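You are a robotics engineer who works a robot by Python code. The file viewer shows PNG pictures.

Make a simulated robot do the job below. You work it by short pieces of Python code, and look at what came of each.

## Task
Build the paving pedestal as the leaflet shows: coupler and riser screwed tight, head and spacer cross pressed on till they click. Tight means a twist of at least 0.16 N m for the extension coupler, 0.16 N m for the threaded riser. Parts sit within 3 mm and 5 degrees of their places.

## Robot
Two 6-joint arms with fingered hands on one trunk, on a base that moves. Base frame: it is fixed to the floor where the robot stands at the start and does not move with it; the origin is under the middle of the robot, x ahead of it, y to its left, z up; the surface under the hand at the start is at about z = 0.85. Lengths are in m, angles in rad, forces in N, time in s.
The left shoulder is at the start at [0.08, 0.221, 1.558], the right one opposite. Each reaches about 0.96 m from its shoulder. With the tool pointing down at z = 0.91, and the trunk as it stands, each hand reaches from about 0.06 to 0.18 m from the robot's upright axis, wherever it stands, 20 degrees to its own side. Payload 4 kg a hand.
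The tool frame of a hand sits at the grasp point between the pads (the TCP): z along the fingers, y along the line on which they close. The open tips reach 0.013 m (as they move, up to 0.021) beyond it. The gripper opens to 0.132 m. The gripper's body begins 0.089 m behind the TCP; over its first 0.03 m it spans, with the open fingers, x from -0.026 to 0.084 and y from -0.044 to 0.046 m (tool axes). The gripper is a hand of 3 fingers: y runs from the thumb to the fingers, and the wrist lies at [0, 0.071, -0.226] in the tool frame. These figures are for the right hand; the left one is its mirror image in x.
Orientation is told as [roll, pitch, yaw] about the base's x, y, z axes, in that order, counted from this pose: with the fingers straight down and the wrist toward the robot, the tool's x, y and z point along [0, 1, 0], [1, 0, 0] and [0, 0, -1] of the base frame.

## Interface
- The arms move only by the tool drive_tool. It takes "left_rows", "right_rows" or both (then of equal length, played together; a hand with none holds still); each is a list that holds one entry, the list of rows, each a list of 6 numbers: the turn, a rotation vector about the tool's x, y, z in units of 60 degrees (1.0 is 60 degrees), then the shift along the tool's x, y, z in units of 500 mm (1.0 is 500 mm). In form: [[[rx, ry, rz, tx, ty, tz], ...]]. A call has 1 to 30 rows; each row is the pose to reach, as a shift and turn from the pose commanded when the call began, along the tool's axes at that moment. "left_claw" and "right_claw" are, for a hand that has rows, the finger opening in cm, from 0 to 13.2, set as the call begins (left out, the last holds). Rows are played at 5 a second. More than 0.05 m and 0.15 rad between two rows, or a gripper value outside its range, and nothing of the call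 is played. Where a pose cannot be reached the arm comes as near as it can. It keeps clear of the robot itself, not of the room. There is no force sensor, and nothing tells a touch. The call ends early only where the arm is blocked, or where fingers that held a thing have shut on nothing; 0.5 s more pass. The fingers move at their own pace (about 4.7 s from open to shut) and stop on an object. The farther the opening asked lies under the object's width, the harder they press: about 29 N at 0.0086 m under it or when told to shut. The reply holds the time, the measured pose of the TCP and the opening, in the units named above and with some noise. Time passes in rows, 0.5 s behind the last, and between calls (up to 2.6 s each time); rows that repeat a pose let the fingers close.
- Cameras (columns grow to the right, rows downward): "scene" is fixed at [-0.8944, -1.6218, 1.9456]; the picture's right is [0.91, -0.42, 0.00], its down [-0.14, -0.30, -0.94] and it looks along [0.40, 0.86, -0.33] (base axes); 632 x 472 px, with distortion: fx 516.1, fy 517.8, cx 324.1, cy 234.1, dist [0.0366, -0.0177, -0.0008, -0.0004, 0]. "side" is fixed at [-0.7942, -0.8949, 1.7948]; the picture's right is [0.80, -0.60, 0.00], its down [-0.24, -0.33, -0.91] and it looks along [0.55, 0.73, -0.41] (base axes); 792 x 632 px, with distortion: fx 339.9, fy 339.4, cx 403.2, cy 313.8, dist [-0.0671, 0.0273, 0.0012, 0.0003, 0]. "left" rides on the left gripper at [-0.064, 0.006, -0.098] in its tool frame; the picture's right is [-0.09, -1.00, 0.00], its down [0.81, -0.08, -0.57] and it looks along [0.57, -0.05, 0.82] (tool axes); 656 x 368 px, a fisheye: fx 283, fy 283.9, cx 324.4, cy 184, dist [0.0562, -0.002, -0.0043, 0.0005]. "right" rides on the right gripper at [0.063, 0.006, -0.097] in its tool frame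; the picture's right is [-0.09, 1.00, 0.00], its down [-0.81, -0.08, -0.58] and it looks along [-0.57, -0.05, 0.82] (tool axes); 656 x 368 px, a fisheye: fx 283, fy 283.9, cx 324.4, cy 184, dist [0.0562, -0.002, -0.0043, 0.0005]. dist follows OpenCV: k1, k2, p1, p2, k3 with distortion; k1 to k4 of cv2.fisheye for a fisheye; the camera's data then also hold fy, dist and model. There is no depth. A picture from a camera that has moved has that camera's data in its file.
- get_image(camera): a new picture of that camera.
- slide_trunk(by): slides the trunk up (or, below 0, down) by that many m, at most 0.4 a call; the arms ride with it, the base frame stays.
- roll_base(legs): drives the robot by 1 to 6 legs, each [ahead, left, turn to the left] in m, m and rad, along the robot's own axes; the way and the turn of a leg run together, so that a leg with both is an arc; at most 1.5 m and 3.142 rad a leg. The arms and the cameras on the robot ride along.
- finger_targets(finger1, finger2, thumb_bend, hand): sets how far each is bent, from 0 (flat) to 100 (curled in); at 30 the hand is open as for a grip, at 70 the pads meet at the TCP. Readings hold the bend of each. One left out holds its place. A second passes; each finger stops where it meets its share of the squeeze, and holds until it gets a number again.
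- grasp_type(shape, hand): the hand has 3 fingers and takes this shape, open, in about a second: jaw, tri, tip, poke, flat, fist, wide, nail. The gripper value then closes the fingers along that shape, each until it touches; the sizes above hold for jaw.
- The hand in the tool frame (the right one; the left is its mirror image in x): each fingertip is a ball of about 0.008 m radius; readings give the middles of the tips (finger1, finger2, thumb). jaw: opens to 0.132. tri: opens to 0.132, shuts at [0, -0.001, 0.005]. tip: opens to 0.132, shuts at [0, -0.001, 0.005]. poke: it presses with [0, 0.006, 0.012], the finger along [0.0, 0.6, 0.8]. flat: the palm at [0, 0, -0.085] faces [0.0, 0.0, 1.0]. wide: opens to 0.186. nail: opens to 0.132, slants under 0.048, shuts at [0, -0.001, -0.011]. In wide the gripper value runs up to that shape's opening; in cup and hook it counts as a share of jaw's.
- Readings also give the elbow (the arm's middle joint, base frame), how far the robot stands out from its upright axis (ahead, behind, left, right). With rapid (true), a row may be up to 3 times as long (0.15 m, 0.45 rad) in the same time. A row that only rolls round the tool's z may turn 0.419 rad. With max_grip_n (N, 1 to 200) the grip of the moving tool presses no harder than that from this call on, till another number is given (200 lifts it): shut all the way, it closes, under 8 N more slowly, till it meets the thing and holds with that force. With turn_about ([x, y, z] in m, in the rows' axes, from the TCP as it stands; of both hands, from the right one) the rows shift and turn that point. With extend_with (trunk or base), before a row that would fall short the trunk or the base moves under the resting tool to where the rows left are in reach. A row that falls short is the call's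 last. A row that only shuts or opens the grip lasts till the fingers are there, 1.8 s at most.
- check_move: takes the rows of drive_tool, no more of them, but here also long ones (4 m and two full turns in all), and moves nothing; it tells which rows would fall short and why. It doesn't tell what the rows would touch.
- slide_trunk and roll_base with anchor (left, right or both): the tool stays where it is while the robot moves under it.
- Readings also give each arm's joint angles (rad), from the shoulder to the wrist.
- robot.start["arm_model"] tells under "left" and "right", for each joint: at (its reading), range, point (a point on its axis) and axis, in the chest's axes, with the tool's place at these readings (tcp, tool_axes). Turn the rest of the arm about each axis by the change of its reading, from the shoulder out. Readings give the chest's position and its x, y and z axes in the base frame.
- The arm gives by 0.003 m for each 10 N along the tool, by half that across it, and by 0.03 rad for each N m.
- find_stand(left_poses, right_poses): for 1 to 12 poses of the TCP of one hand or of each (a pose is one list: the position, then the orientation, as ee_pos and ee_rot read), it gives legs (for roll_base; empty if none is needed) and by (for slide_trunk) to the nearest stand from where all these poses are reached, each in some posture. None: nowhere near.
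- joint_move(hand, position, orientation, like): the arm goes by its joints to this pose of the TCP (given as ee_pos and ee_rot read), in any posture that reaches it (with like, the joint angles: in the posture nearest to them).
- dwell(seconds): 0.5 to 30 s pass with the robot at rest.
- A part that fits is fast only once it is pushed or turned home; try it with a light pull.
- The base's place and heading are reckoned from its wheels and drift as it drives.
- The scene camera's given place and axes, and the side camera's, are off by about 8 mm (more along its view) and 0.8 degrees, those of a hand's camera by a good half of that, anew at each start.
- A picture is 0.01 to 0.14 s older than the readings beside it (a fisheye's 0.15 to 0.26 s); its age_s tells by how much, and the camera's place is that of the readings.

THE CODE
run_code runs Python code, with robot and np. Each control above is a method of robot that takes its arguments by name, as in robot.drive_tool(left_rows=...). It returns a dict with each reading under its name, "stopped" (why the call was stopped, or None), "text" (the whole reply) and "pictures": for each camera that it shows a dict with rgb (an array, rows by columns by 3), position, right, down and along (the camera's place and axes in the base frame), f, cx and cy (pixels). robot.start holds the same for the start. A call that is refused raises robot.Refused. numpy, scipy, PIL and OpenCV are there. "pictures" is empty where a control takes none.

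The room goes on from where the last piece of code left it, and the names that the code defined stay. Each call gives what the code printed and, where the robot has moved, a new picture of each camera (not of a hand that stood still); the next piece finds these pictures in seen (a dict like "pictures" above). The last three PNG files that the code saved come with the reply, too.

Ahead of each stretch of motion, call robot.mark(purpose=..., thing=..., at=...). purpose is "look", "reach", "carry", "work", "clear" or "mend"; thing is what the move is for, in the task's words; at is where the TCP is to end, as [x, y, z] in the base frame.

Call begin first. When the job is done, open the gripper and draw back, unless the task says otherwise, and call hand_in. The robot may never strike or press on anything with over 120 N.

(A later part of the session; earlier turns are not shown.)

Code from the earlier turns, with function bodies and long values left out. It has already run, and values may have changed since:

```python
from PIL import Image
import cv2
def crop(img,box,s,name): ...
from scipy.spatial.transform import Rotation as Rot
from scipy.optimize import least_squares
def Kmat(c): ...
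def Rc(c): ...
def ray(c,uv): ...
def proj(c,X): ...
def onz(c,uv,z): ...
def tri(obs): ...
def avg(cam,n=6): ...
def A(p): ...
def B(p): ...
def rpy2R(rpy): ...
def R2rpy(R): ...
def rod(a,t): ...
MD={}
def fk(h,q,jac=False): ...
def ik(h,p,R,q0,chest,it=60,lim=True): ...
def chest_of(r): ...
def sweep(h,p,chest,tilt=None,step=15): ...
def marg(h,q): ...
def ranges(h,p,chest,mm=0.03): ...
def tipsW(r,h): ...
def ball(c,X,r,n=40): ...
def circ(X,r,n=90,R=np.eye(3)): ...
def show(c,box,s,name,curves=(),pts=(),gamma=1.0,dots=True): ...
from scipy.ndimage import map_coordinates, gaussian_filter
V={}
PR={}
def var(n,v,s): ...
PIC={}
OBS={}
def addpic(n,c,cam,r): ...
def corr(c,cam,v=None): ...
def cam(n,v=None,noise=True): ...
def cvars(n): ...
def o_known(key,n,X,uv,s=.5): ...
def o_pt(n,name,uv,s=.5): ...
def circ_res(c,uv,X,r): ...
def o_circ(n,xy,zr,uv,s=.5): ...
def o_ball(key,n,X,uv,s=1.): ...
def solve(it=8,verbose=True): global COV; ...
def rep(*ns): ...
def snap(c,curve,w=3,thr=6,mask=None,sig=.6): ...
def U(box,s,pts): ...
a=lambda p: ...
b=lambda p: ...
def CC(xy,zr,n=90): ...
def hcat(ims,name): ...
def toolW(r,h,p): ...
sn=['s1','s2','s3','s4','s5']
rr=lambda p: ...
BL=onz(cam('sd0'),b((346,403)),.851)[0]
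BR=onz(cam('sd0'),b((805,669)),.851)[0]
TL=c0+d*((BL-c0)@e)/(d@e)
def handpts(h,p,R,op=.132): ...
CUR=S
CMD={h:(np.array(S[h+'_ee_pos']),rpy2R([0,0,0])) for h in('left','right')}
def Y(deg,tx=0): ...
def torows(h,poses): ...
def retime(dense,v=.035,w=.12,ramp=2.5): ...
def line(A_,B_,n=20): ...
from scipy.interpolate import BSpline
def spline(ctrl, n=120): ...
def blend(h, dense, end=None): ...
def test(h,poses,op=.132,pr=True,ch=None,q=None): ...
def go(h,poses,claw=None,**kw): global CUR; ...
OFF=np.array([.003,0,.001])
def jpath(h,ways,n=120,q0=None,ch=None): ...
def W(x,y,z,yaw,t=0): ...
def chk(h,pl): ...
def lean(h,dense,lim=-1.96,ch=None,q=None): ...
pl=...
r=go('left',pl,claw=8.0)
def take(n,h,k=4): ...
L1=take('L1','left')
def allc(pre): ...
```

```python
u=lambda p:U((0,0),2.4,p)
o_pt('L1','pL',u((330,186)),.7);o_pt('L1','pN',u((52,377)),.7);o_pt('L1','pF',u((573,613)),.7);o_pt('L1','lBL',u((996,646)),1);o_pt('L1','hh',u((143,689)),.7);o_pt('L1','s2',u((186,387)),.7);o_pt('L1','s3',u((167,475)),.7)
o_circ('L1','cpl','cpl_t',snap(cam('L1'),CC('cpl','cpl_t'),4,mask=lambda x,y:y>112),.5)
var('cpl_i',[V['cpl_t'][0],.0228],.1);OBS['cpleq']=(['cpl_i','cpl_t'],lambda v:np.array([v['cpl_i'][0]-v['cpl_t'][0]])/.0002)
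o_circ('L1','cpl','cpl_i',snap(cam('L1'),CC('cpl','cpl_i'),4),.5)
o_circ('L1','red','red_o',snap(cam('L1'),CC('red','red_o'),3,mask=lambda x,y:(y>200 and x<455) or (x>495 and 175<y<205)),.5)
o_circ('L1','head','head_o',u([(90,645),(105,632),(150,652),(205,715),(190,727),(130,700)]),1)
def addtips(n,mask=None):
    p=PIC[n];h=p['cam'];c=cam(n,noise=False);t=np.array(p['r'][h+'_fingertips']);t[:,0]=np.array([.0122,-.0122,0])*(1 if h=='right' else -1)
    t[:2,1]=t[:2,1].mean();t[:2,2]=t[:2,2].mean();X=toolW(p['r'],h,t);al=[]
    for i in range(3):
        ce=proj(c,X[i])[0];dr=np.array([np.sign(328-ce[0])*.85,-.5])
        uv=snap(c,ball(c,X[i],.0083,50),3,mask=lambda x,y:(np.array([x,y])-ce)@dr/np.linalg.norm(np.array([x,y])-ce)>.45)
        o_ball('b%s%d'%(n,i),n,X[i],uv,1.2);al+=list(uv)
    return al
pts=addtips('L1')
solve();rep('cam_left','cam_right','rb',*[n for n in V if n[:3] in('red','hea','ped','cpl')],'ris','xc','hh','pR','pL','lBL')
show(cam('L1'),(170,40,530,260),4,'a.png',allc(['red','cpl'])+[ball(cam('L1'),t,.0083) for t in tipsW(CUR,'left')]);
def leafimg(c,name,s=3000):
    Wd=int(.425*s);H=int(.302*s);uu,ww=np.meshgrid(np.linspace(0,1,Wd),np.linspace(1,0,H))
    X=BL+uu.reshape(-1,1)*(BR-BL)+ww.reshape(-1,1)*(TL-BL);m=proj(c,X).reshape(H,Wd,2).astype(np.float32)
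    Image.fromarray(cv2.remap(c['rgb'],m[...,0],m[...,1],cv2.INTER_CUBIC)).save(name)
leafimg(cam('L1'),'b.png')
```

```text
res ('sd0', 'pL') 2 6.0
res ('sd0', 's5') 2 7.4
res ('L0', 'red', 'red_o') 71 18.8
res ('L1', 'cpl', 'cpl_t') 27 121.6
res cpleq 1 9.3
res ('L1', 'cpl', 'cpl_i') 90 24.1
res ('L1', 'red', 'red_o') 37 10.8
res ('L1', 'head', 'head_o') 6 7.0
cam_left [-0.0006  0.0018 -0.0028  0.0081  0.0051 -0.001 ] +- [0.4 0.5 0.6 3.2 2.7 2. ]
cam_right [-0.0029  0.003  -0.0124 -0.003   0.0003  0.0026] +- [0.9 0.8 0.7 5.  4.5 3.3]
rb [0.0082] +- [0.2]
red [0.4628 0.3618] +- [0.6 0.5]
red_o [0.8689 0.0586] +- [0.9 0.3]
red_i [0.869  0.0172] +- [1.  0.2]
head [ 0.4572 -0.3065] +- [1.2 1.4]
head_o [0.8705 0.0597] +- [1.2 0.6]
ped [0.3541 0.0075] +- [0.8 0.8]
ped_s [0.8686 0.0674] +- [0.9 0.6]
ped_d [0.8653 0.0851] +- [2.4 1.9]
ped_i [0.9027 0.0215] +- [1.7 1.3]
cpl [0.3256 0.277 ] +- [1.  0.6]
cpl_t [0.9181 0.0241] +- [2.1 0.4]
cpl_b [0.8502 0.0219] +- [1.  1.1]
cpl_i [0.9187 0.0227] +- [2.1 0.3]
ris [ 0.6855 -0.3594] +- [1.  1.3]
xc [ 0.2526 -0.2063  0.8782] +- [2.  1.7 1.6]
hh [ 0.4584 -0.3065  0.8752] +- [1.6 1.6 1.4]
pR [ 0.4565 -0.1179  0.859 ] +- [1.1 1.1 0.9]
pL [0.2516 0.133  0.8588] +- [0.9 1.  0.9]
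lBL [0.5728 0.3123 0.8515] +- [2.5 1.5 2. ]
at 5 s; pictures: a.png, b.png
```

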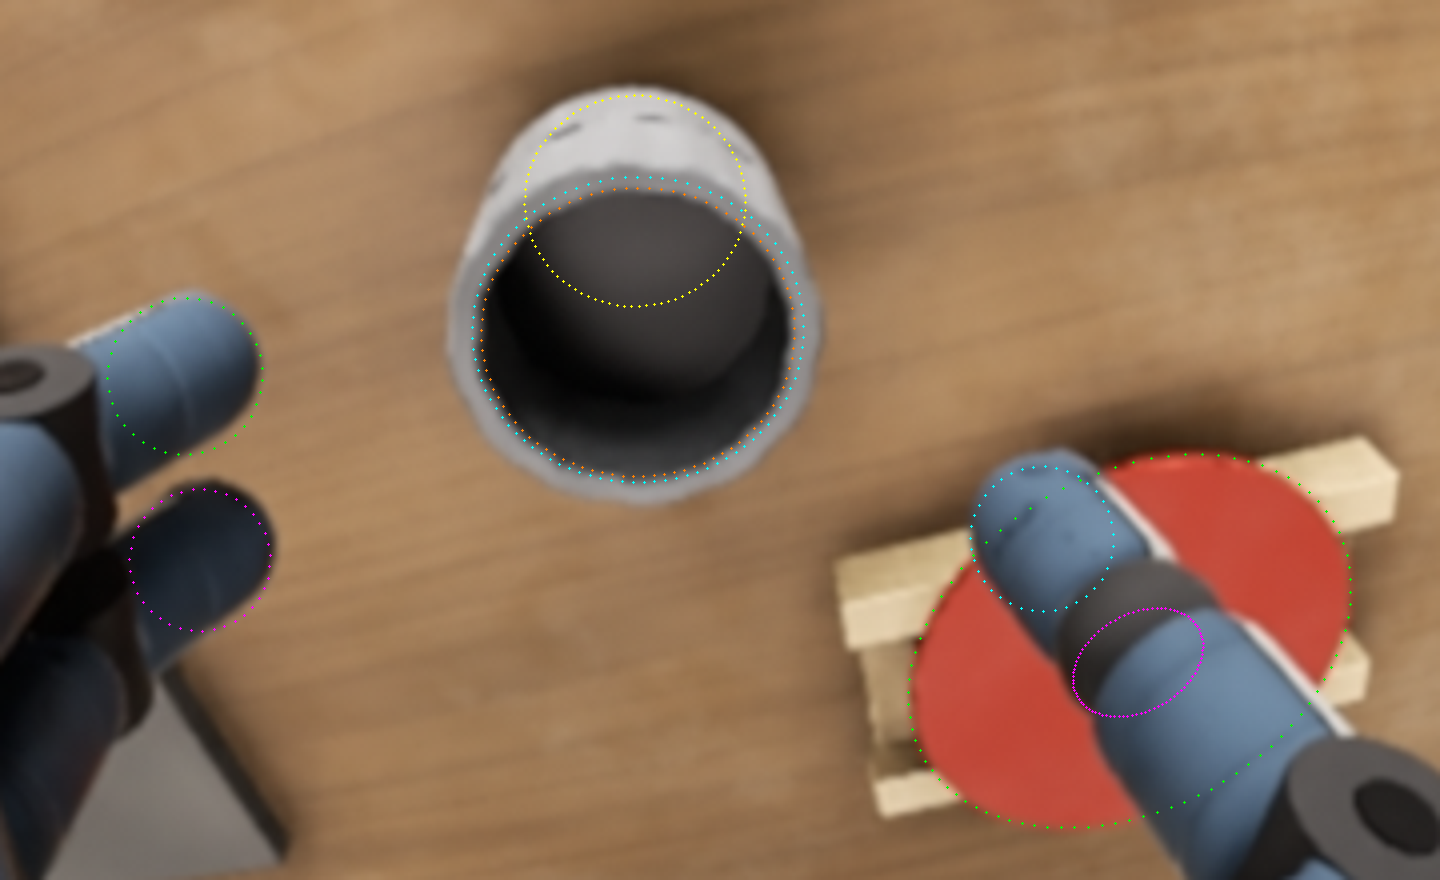

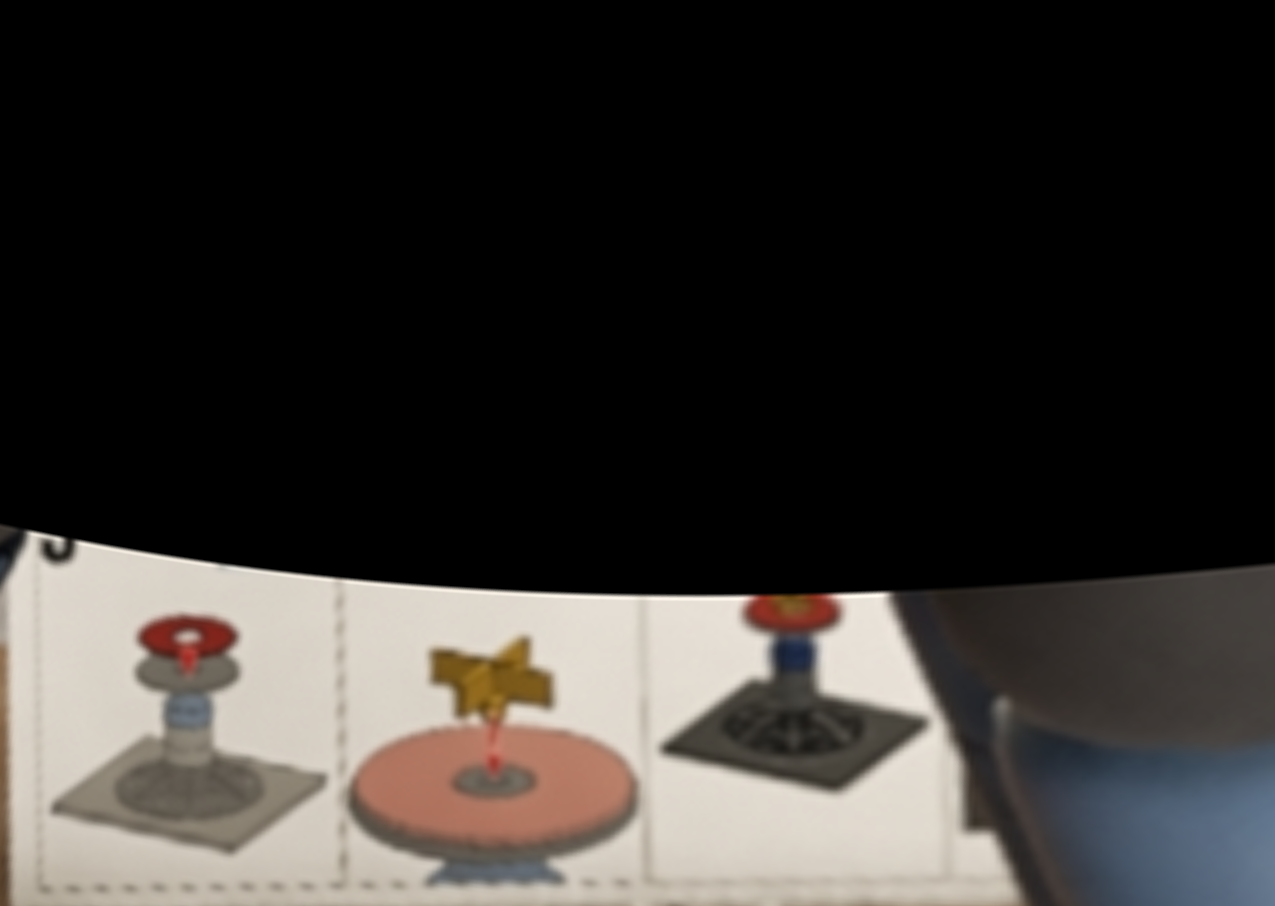

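```python
u4=lambda p:U((170,40),4,p)
o_circ('L1','cpl','cpl_t',u4([(447,330),(470,420),(540,482),(640,506),(740,476),(803,405),(823,320),(635,166),(540,190),(730,188)]),.7)
var('cpl_s',[.866,.0275],[.004,.1]);o_circ('L1','cpl','cpl_s',u4([(635,85),(560,103),(710,103),(515,148),(755,145)]),.7)
OBS['cpleq2']=(['cpl_s','cpl_t'],lambda v:np.array([v['cpl_s'][1]-v['cpl_t'][1]])/.0002)
def addtips(n,which=(0,1,2)):
    p=PIC[n];h=p['cam'];c=cam(n,noise=False);t=np.array(p['r'][h+'_fingertips']);t[:,0]=np.array([.0122,-.0122,0])*(1 if h=='right' else -1)
    t[:2,1]=t[:2,1].mean();t[:2,2]=.005;t[2,2]=.0043;X=toolW(p['r'],h,t)
    for i in which:
        ce=proj(c,X[i])[0];dr=np.array([np.sign(328-ce[0])*.97,-.25])
        uv=snap(c,ball(c,X[i],.0083,60),3,mask=lambda x,y:(np.array([x,y])-ce)@dr/np.linalg.norm(np.array([x,y])-ce)>.72)
        if len(uv):o_ball('b%s%d'%(n,i),n,X[i],uv,1.5)
addtips('L1');solve();rep('cam_left',*[n for n in V if n[:3] in('ped','cpl')])
g=np.r_[V['cpl'],V['cpl_t'][0]-.009]-Y(-114)@[0,.0007,0]+[.0005,.001,0]
print(g)
go('left',retime(line(CMD['left'],(g,Y(-114))),.02),claw=7.0)
go('left',[CMD['left']],claw=0,max_grip_n=12)
L2=take('L2','left');show(cam('L2'),(0,0,656,368),2.4,'a.png',allc(['red','ped','cpl']));
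```

```text
res ('sd0', 'pL') 2 6.0
res ('sd0', 's5') 2 7.4
res ('L0', 'red', 'red_o') 71 19.0
res ('L1', 'cpl', 'cpl_t') 10 6.3
res ('L1', 'red', 'red_o') 37 10.8
res ('L1', 'head', 'head_o') 6 6.8
cam_left [-0.0005  0.0018 -0.0029  0.0078  0.0058 -0.0013] +- [0.5 0.5 0.7 3.1 2.6 2. ]
ped [0.354  0.0075] +- [0.8 0.8]
ped_s [0.8687 0.0674] +- [0.9 0.6]
ped_d [0.8655 0.0851] +- [2.4 1.9]
ped_i [0.9029 0.0215] +- [1.7 1.3]
cpl [0.3256 0.2766] +- [0.9 0.6]
cpl_t [0.9199 0.0269] +- [1.7 0.3]
cpl_b [0.8503 0.0222] +- [1.  1.1]
cpl_i [0.9198 0.0226] +- [1.7 0.3]
cpl_s [0.8641 0.0269] +- [2.7 0.4]
[0.3263 0.2782 0.9109]
t 6.3 stopped None pos [0.3247, 0.2792, 0.9092] rpy [  -0.2   -0.1 -113.8] err mm [-1.6  1.  -1.7] mrad [-0.2  4.5  2.7] open 0.0702 [[-0.012, 0.0429, 0.0049], [0.0119, 0.0431, 0.0045], [0.0007, -0.0441, 0.0036]] q [-0.037, -0.433, 0.0, 1.911, -0.679, -1.258, -1.81] chest [0.0028, 0.0001, 1.5615]
t 8.0 stopped None pos [0.3242, 0.2788, 0.9089] rpy [  -0.2   -0.1 -113.8] err mm [-2.1  0.6 -2. ] mrad [-0.2  4.5  2.7] open 0.0483 [[-0.0123, 0.0314, 0.005], [0.0121, 0.0328, 0.0053], [0.0011, -0.0335, 0.0037]] q [-0.038, -0.433, 0.0, 1.913, -0.679, -1.26, -1.808] chest [0.0029, 0.0001, 1.5615]
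at 8 s; pictures: scene, left, side, a.png
```

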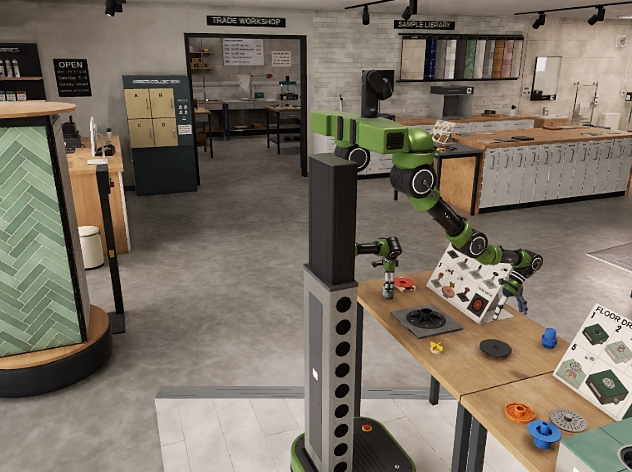

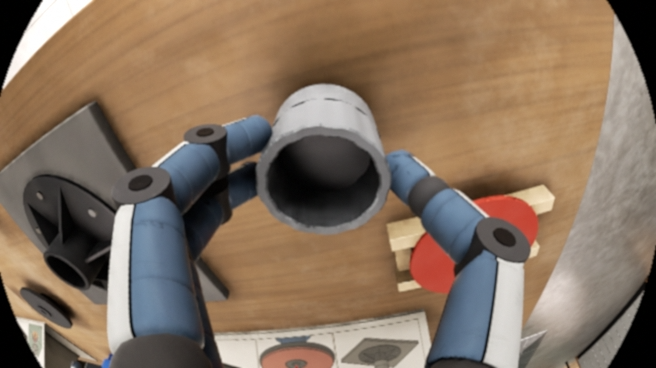

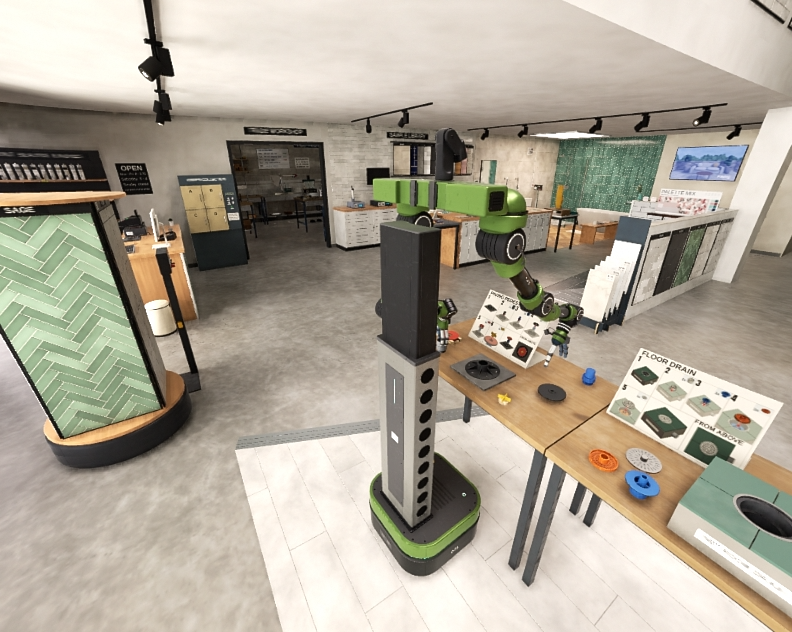

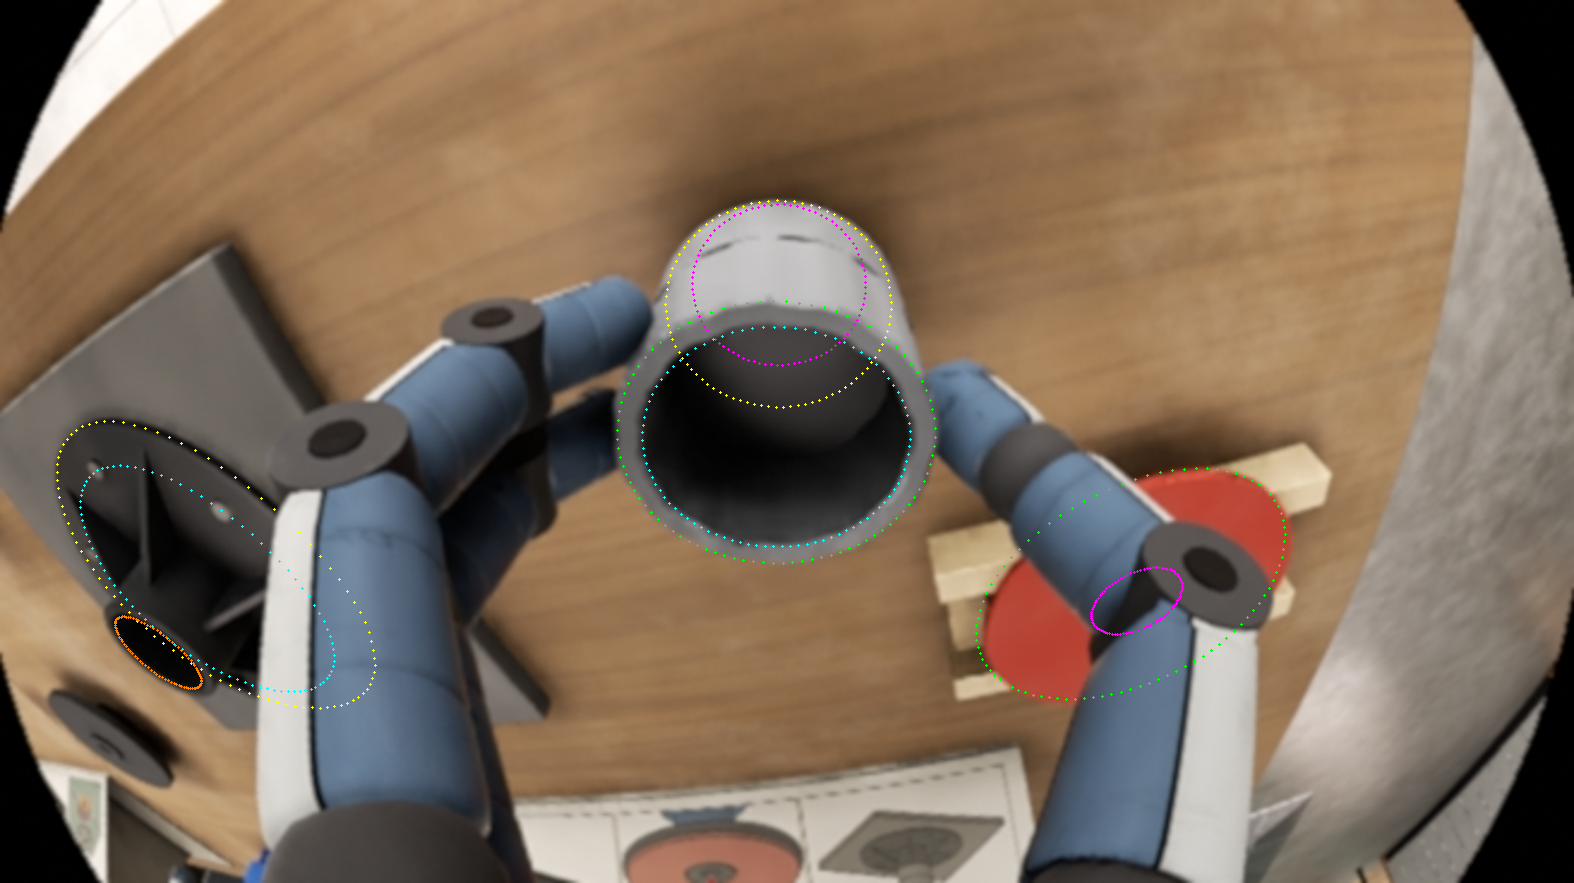

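```python
o_pt('L2','pL',u((220,246)),.7);o_pt('L2','pF',u((541,719)),.7);o_pt('L2','lBL',u((1019,747)),1);o_pt('L2','s2',u((95,467)),.7);o_pt('L2','s1',u((221,511)),.7);o_pt('L2','pR',u((227,730)),1)
o_circ('L2','ped','ped_i',snap(cam('L2'),CC('ped','ped_i'),2,thr=3),.6)
o_circ('L2','red','red_o',snap(cam('L2'),CC('red','red_o'),4,mask=lambda x,y:(y>262 and x<450) or (x>528 and 215<y<238)),.6)
var('cplh',V['cpl'],.001)
o_circ('L2','cplh','cpl_t',snap(cam('L2'),CC('cpl','cpl_t'),3),.6);o_circ('L2','cplh','cpl_i',snap(cam('L2'),CC('cpl','cpl_i'),3),.6)
o_circ('L2','cplh','cpl_s',snap(cam('L2'),CC('cpl','cpl_s'),3,mask=lambda x,y:y<105),.6)
solve();rep('cam_left',*[n for n in V if n[:3] in('ped','cpl')])
def intool(h,X,r=None):
    r=r or CUR;return (np.array(X)-r[h+'_ee_pos'])@rpy2R(r[h+'_ee_rot'])
print('top in tool',intool('left',np.r_[V['cplh'],V['cpl_t'][0]]),'bottom',intool('left',np.r_[V['cplh'],.8503]))
px,py=V['ped']
pl=retime(blend('left',spline([[*CMD['left'][0],-114,0],[.327,.272,.985,-114,0],[.345,.10,1.005,-118,0],[px,py,.995,-122,0]])),.035,.12)
test('left',pl,.05);chk('left',pl)
```

```text
res ('sd0', 'pL') 2 9.0
res ('sd0', 's5') 2 7.0
res ('L0', 'red', 'red_o') 71 18.9
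res cpleq 1 7.5
res ('L1', 'red', 'red_o') 37 11.8
res ('L1', 'head', 'head_o') 6 7.0
res ('L2', 'red', 'red_o') 24 6.4
res ('L2', 'cplh', 'cpl_t') 81 21.1
res ('L2', 'cplh', 'cpl_i') 90 9.8
cam_left [-0.0003  0.0018 -0.0021  0.0069  0.0068 -0.0011] +- [0.4 0.5 0.6 2.7 2.3 1.8]
ped [0.354  0.0083] +- [0.7 0.7]
ped_s [0.8689 0.0679] +- [0.8 0.5]
ped_d [0.8655 0.0852] +- [2.4 1.9]
ped_i [0.9028 0.0231] +- [0.8 0.4]
cpl [0.3264 0.2771] +- [0.6 0.5]
cpl_t [0.9185 0.027 ] +- [1.  0.2]
cpl_b [0.8504 0.0222] +- [1.  1.1]
cpl_i [0.918  0.0229] +- [1.1 0.2]
cpl_s [0.8635 0.0272] +- [1.7 0.3]
cplh [0.3259 0.2756] +- [0.6 0.5]
top in tool [ 0.0029  0.0023 -0.0097] bottom [0.0031 0.0021 0.0586]
[0.327 0.276 0.924] [   0.    0. -114.] [-0.04 -0.43  0.    1.96 -0.67 -1.3  -1.84] e0.0000 m0.61 leaf0.241 zmin0.911
[0.327 0.267 0.95 ] [   0.    0. -114.] [-0.08 -0.44  0.    2.04 -0.66 -1.38 -1.85] e0.0000 m0.53 leaf0.247 zmin0.937
[0.33  0.245 0.975] [   0.    0. -115.] [-0.18 -0.43  0.    2.1  -0.67 -1.49 -1.83] e0.0000 m0.46 leaf0.253 zmin0.962
[0.333 0.215 0.989] [   0.    0. -115.] [-0.3  -0.4   0.    2.13 -0.69 -1.6  -1.78] e0.0000 m0.41 leaf0.255 zmin0.976
[0.336 0.182 0.995] [   0.    0. -116.] [-0.43 -0.36  0.    2.12 -0.7  -1.69 -1.71] e0.0000 m0.31 leaf0.253 zmin0.982
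[0.34  0.149 0.998] [   0.    0. -117.] [-0.54 -0.31  0.    2.09 -0.71 -1.77 -1.66] e0.0000 m0.24 leaf0.249 zmin0.985
[0.343 0.115 1.   ] [   0.    0. -118.] [-0.63 -0.26  0.    2.05 -0.72 -1.83 -1.61] e0.0000 m0.17 leaf0.244 zmin0.987
[0.347 0.082 1.   ] [   0.    0. -119.] [-0.71 -0.2   0.    2.   -0.72 -1.88 -1.57] e0.0000 m0.13 leaf0.238 zmin0.987
[0.35  0.048 0.998] [   0.    0. -120.] [-0.78 -0.13  0.    1.93 -0.72 -1.91 -1.53] e0.0000 m0.10 leaf0.232 zmin0.985
[0.353 0.022 0.996] [   0.    0. -121.] [-0.83 -0.08  0.    1.88 -0.72 -1.93 -1.5 ] e0.0000 m0.08 leaf0.226 zmin0.983
[0.354 0.008 0.995] [   0.    0. -122.] [-0.86 -0.05  0.    1.85 -0.71 -1.93 -1.49] e0.0000 m0.08 leaf0.223 zmin0.982
every row is in reach
left fingertips at the last pose, as now bent (base frame): [[0.325, -0.012, 0.99], [0.345, -0.027, 0.99], [0.369, 0.036, 0.991]]
at 8 s; pictures: scene, side
```

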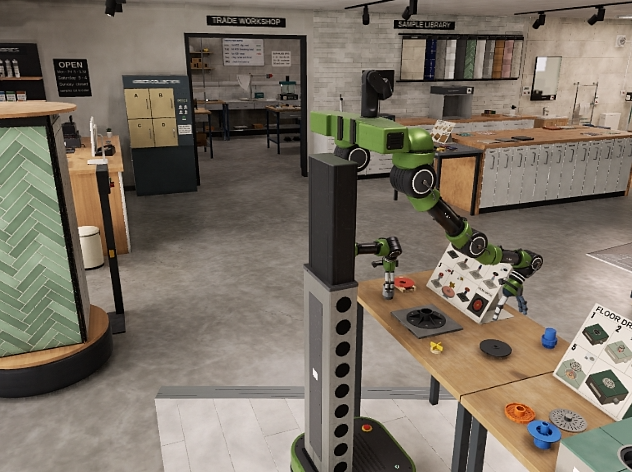

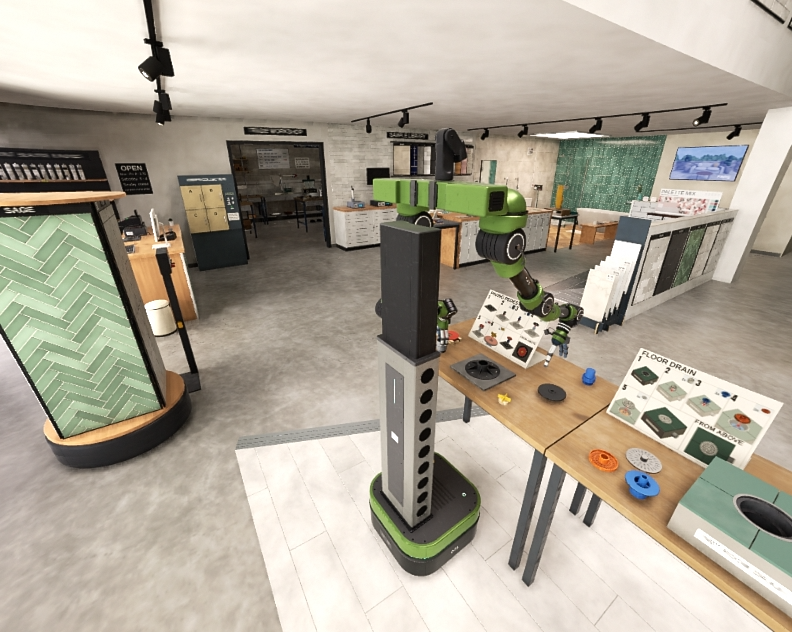

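```python
o=Y(-122)@[.0028,.0018,0]
pl=retime(blend('left',spline([[*CMD['left'][0],-114,0],[.327,.272,.985,-114,0],[.345,.10,1.005,-118,0],[px-o[0],py-o[1],.995,-122,0]])),.035,.12)
robot.mark(purpose='carry',thing='extension coupler',at=[px,py,.952])
go('left',pl)
L3=take('L3','left');show(cam('L3'),(0,0,656,368),2.4,'a.png',allc(['red','ped','head']),gamma=.7);leafimg(cam('L3'),'b.png')
```

```text
t 10.9 stopped None pos [0.3511, 0.0093, 0.9936] rpy [  -0.3   -0.2 -121.9] err mm [-1.5 -2.  -1.4] mrad [-0.2  7.2  1.3] open 0.0483 [[-0.0123, 0.0314, 0.005], [0.0121, 0.0328, 0.0053], [0.0011, -0.0335, 0.0037]] q [-0.862, -0.065, 0.0, 1.85, -0.712, -1.932, -1.477] chest [0.0043, -0.0002, 1.5614]
at 11 s; pictures: scene, left, side, a.png, b.png
```

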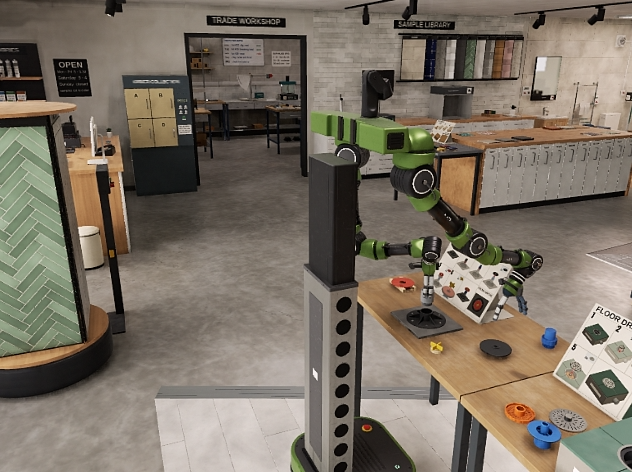

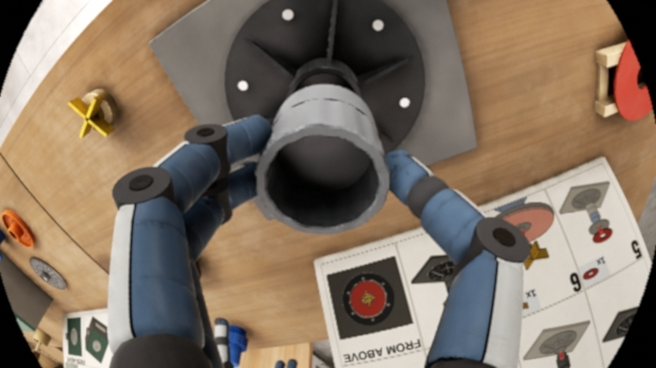

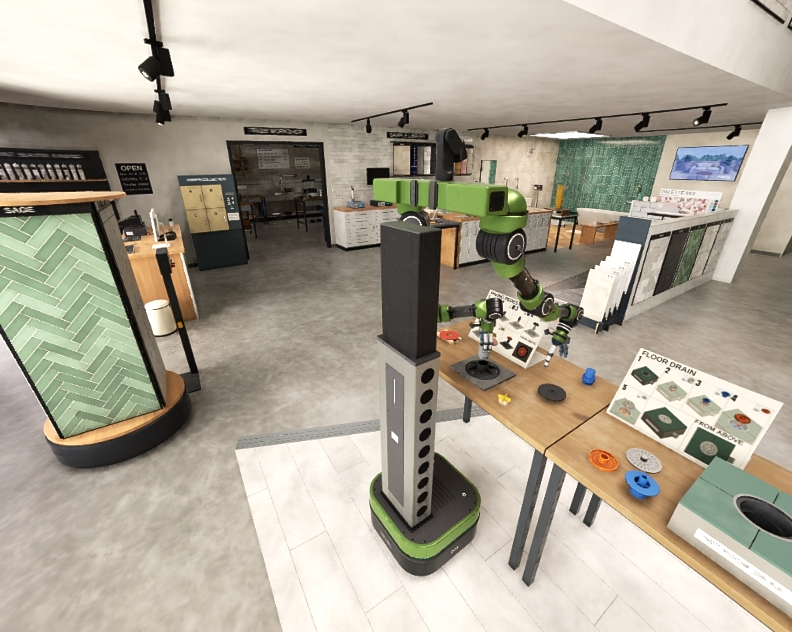

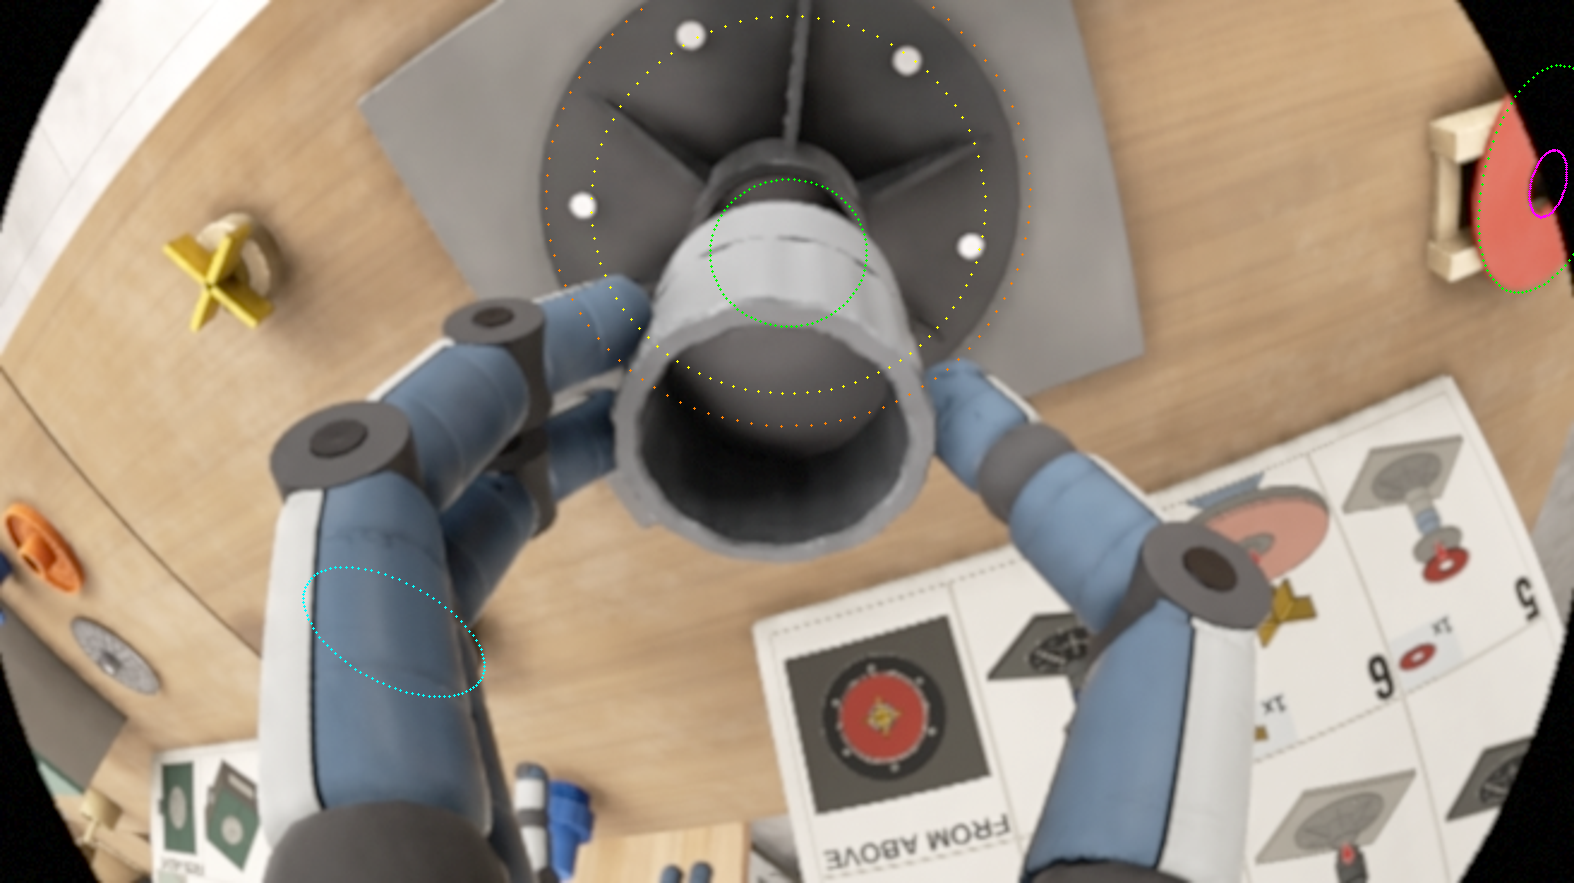

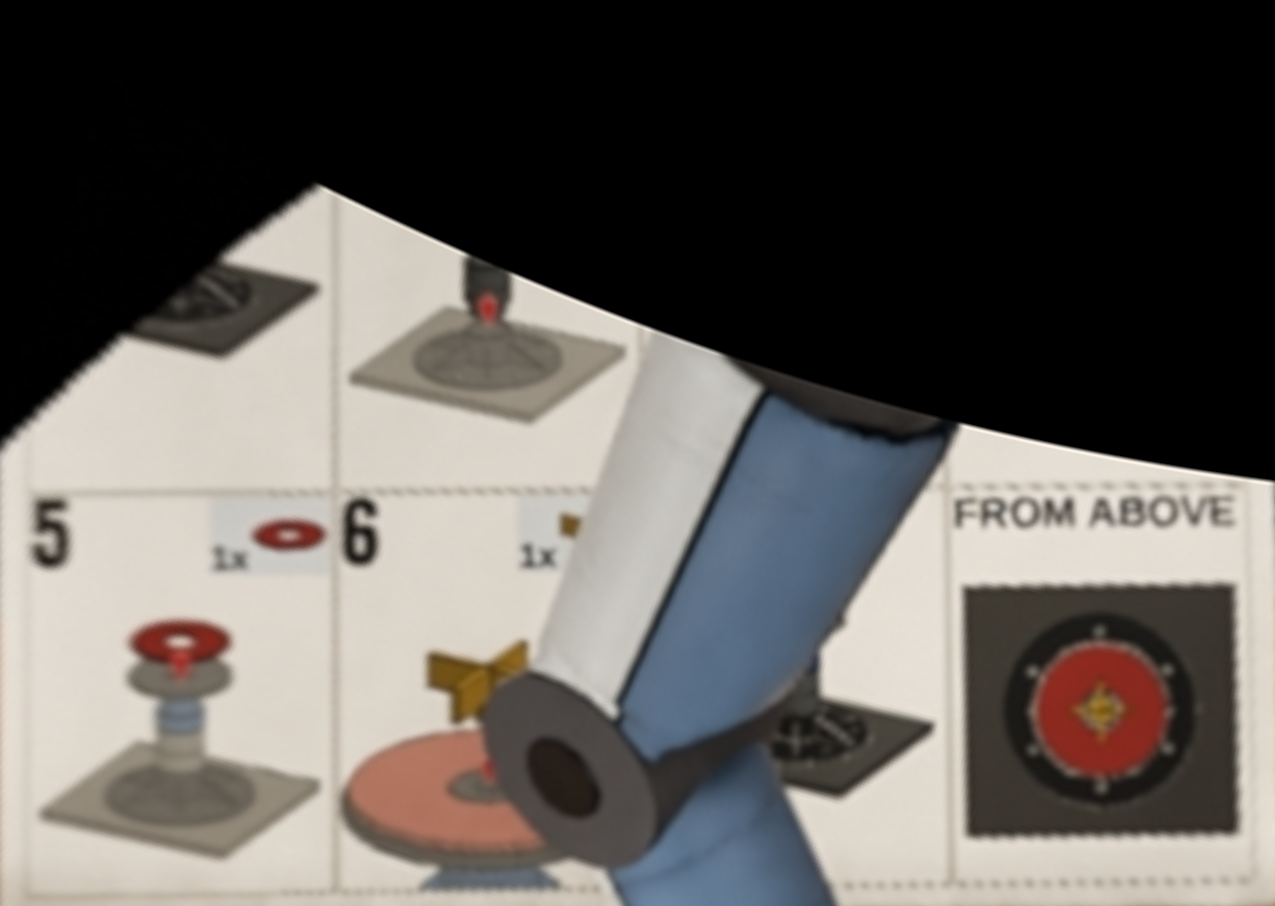

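```python
def addpic(n,c,cam,r):
    PIC[n]=dict(c=c,cam=cam,r=r)
    if cam in('left','right'):var('pn_'+n,[0]*6,[.0012]*3+[.003]*3)
for n in V:
    if n[:3]=='pn_':PR[n]=(PR[n][0],np.array([.0012]*3+[.003]*3))
def blob(c,uv,r=8):
    x,y=np.round(uv).astype(int).ravel();g=c['rgb'][y-r:y+r+1,x-r:x+r+1].mean(2);w=np.clip((g-g.min())/(g.max()-g.min())-.4,0,.2);yy,xx=np.mgrid[-r:r+1,-r:r+1]
    return np.array([[x+(w*xx).sum()/w.sum(),y+(w*yy).sum()/w.sum()]])
var('s0',[.39,.066,.869],.1);sn.append('s0');OBS['screws']=(sn+['ped','ped_s'],OBS['screws'][1])
OBS['hex']=(sn,lambda v:np.diff([np.linalg.norm(v['s%d'%i]-v['s%d'%((i+1)%6)]) for i in range(6)])/.0003)
for n,p in [('s3',(582,205)),('s2',(691,35)),('s1',(906,60)),('s0',(971,246))]:o_pt('L3',n,blob(L3,u(p)),.3)
for n,p in [('pN',(359,103)),('pF',(1144,353)),('lBL',(1450,375)),('lBR',(751,623)),('xc',(210,286))]:o_pt('L3',n,u(p),.7)
o_circ('L3','ped','ped_d',snap(cam('L3'),CC('ped','ped_d',150),7,mask=lambda x,y:y<100 or (x>405 and y<140)),.5)
o_circ('L3','red','red_o',snap(cam('L3'),CC('red','red_o'),4,mask=lambda x,y:x<630 and y>55),.6)
solve();rep('cam_left','pn_L1','pn_L2','pn_L3',*[n for n in V if n[:3] in('ped','cpl')])
show(cam('L3'),(240,30,420,240),5,'a.png',allc(['ped']),gamma=.5);
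sc1=avg('scene',6);sd1=avg('side',6);addpic('sc1',sc1,'scene',CUR);addpic('sd1',sd1,'side',CUR)
hcat([show(cam('sc1'),(405,270,450,335),14,None,gamma=.7),show(cam('sd1'),(462,325,507,390),14,None,gamma=.7)],'b.png')
```

```text
res ('sd0', 'pL') 2 9.8
res ('sd0', 's5') 2 9.8
res ('L0', 'red', 'red_o') 71 18.3
res cpleq 1 7.5
res ('L1', 'red', 'red_o') 37 10.5
res ('L1', 'head', 'head_o') 6 6.3
res ('L2', 'cplh', 'cpl_t') 81 21.3
res ('L2', 'cplh', 'cpl_i') 90 9.9
res ('L3', 'red', 'red_o') 24 6.4
cam_left [-0.0005  0.0019 -0.0024  0.0067  0.0059 -0.0022] +- [0.4 0.5 0.7 2.7 2.4 2. ]
pn_L1 [-0.0006  0.0012  0.0012 -0.0031 -0.0017 -0.0018] +- [0.7 0.7 0.7 2.  2.4 2. ]
pn_L2 [-0.0002 -0.0011 -0.001  -0.002   0.003   0.0025] +- [0.7 0.6 0.6 2.1 2.4 2.1]
pn_L3 [ 0.0012  0.0012 -0.0002  0.0026 -0.0019 -0.0013] +- [0.7 0.7 0.7 2.3 2.6 2. ]
ped [0.3536 0.0076] +- [0.7 0.6]
ped_s [0.8688 0.0678] +- [0.8 0.3]
ped_d [0.8659 0.0846] +- [1.5 0.5]
ped_i [0.9028 0.0232] +- [0.9 0.4]
cpl [0.3262 0.2773] +- [0.7 0.6]
cpl_t [0.9182 0.0271] +- [1.2 0.3]
cpl_b [0.8505 0.0222] +- [1.  1.2]
cpl_i [0.9176 0.023 ] +- [1.2 0.2]
cpl_s [0.8628 0.0274] +- [1.8 0.3]
cplh [0.3258 0.2752] +- [0.7 0.6]
at 11 s; pictures: a.png, b.png
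```

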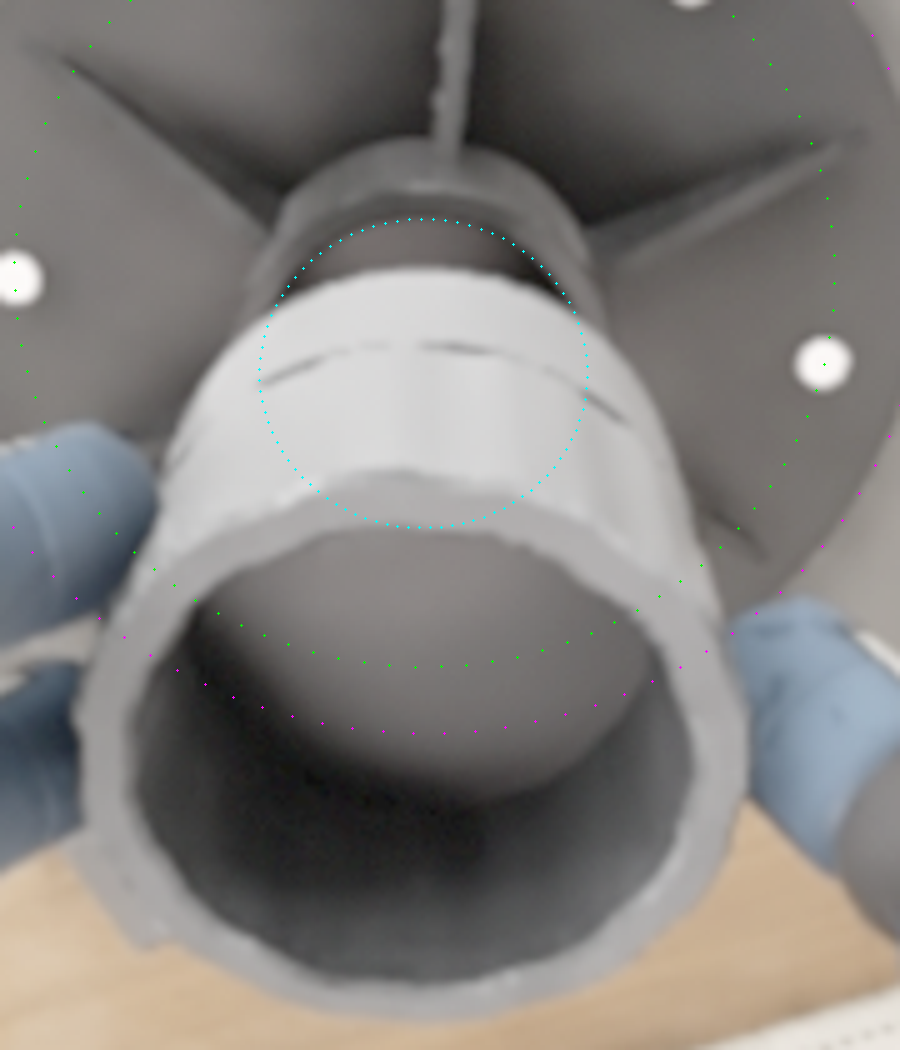

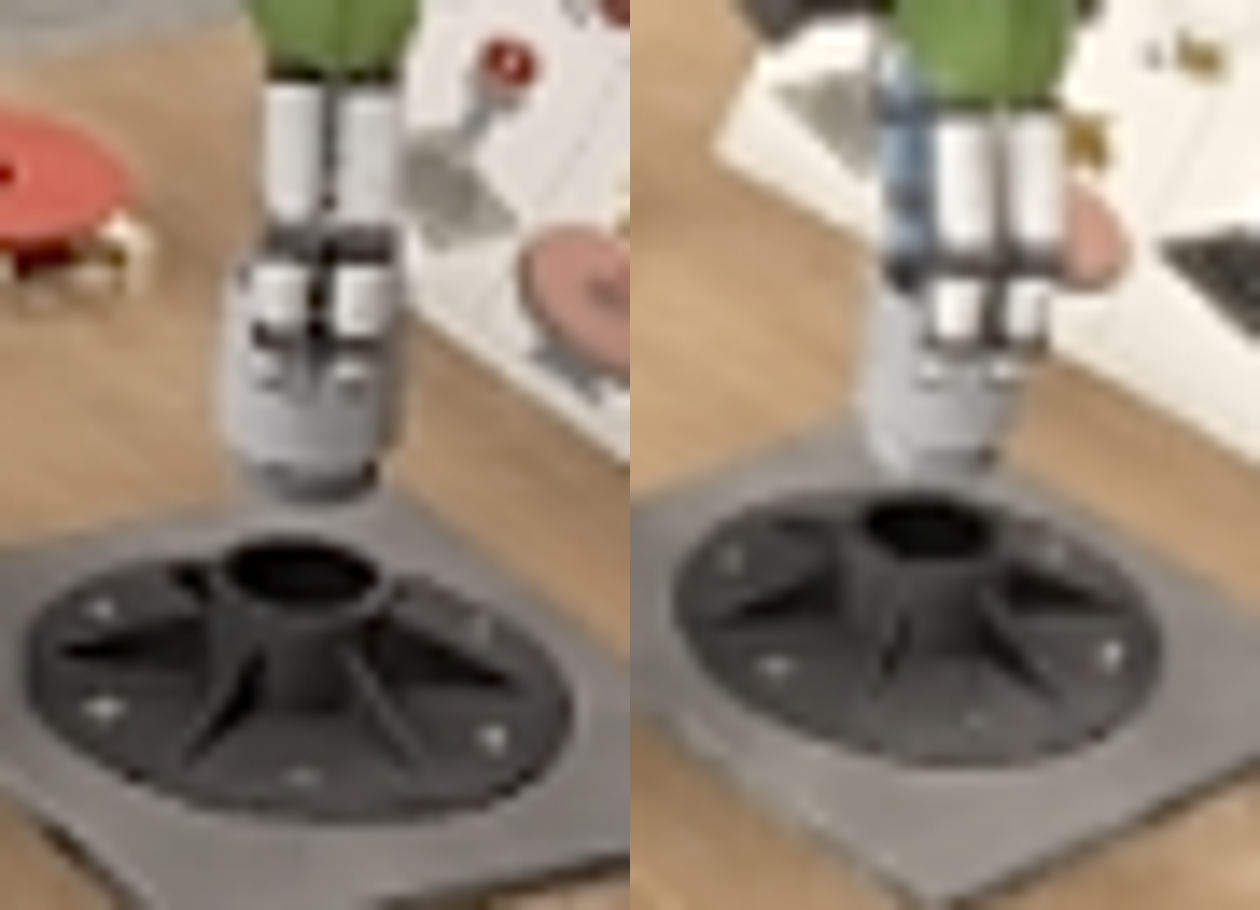

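```python
def fitc(c,sets,X0,fixz=None):
    # sets: (uv, dz, r)
    def f(x):
        X=np.r_[x[:2],x[2] if fixz is None else fixz]
        return np.concatenate([circ_res(c,uv,X+[0,0,dz],r) for uv,dz,r in sets])
    s=least_squares(f,X0,loss='soft_l1',f_scale=.7,x_scale=.001);x=s.x.copy()
    if fixz is not None:x[2]=fixz
    return x,np.std(s.fun).round(2)
def moved(nfrom,nto,X):
    a_,b_=cam(nfrom),cam(nto);return b_['position']+((np.array(X)-a_['position'])@Rc(a_).T)@Rc(b_)
c=cam('L3');Xt=moved('L2','L3',np.r_[V['cplh'],.918]);Xs=moved('L2','L3',np.r_[V['cplh'],V['cpl_s'][0]]);print(Xt,Xs)
xt,e=fitc(c,[(snap(c,circ(Xt,.0271),4),0,.0271),(snap(c,circ(Xt,.023),4),0,.023)],Xt);print(xt,e)
xs,e=fitc(c,[(snap(c,circ(Xs,.0274),3,mask=lambda x,y:y<105),0,.0274)],Xs,fixz=Xs[2]);print(xs,e)
u5=lambda p:U((240,30),5,p)
print(fitc(c,[(u5([(275,300),(320,250),(420,218),(510,242),(565,297)]),0,.0232)],np.r_[V['ped'],.9028],fixz=.9028))
print(CMD['left'][0],CUR['left_ee_pos'])
cur=[circ(xt,.0271,40),circ(xs,.0274,40),circ(xs-[0,0,.0125],.022,40),CC('ped','ped_i',40)]
hcat([show(cam('sc1'),(405,270,450,335),14,None,cur,gamma=.7),show(cam('sd1'),(462,325,507,390),14,None,cur,gamma=.7)],'b.png')
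```

```text
[0.3528 0.0077 1.0014] [0.353  0.0079 0.9462]
[0.3526 0.0073 1.0013] 1.02
[0.353  0.0079 0.9462] 0.51
(array([0.3531, 0.0074, 0.9028]), np.float64(0.11))
[0.3526 0.0113 0.995 ] [0.3511, 0.0093, 0.9936]
at 11 s; pictures: b.png
```

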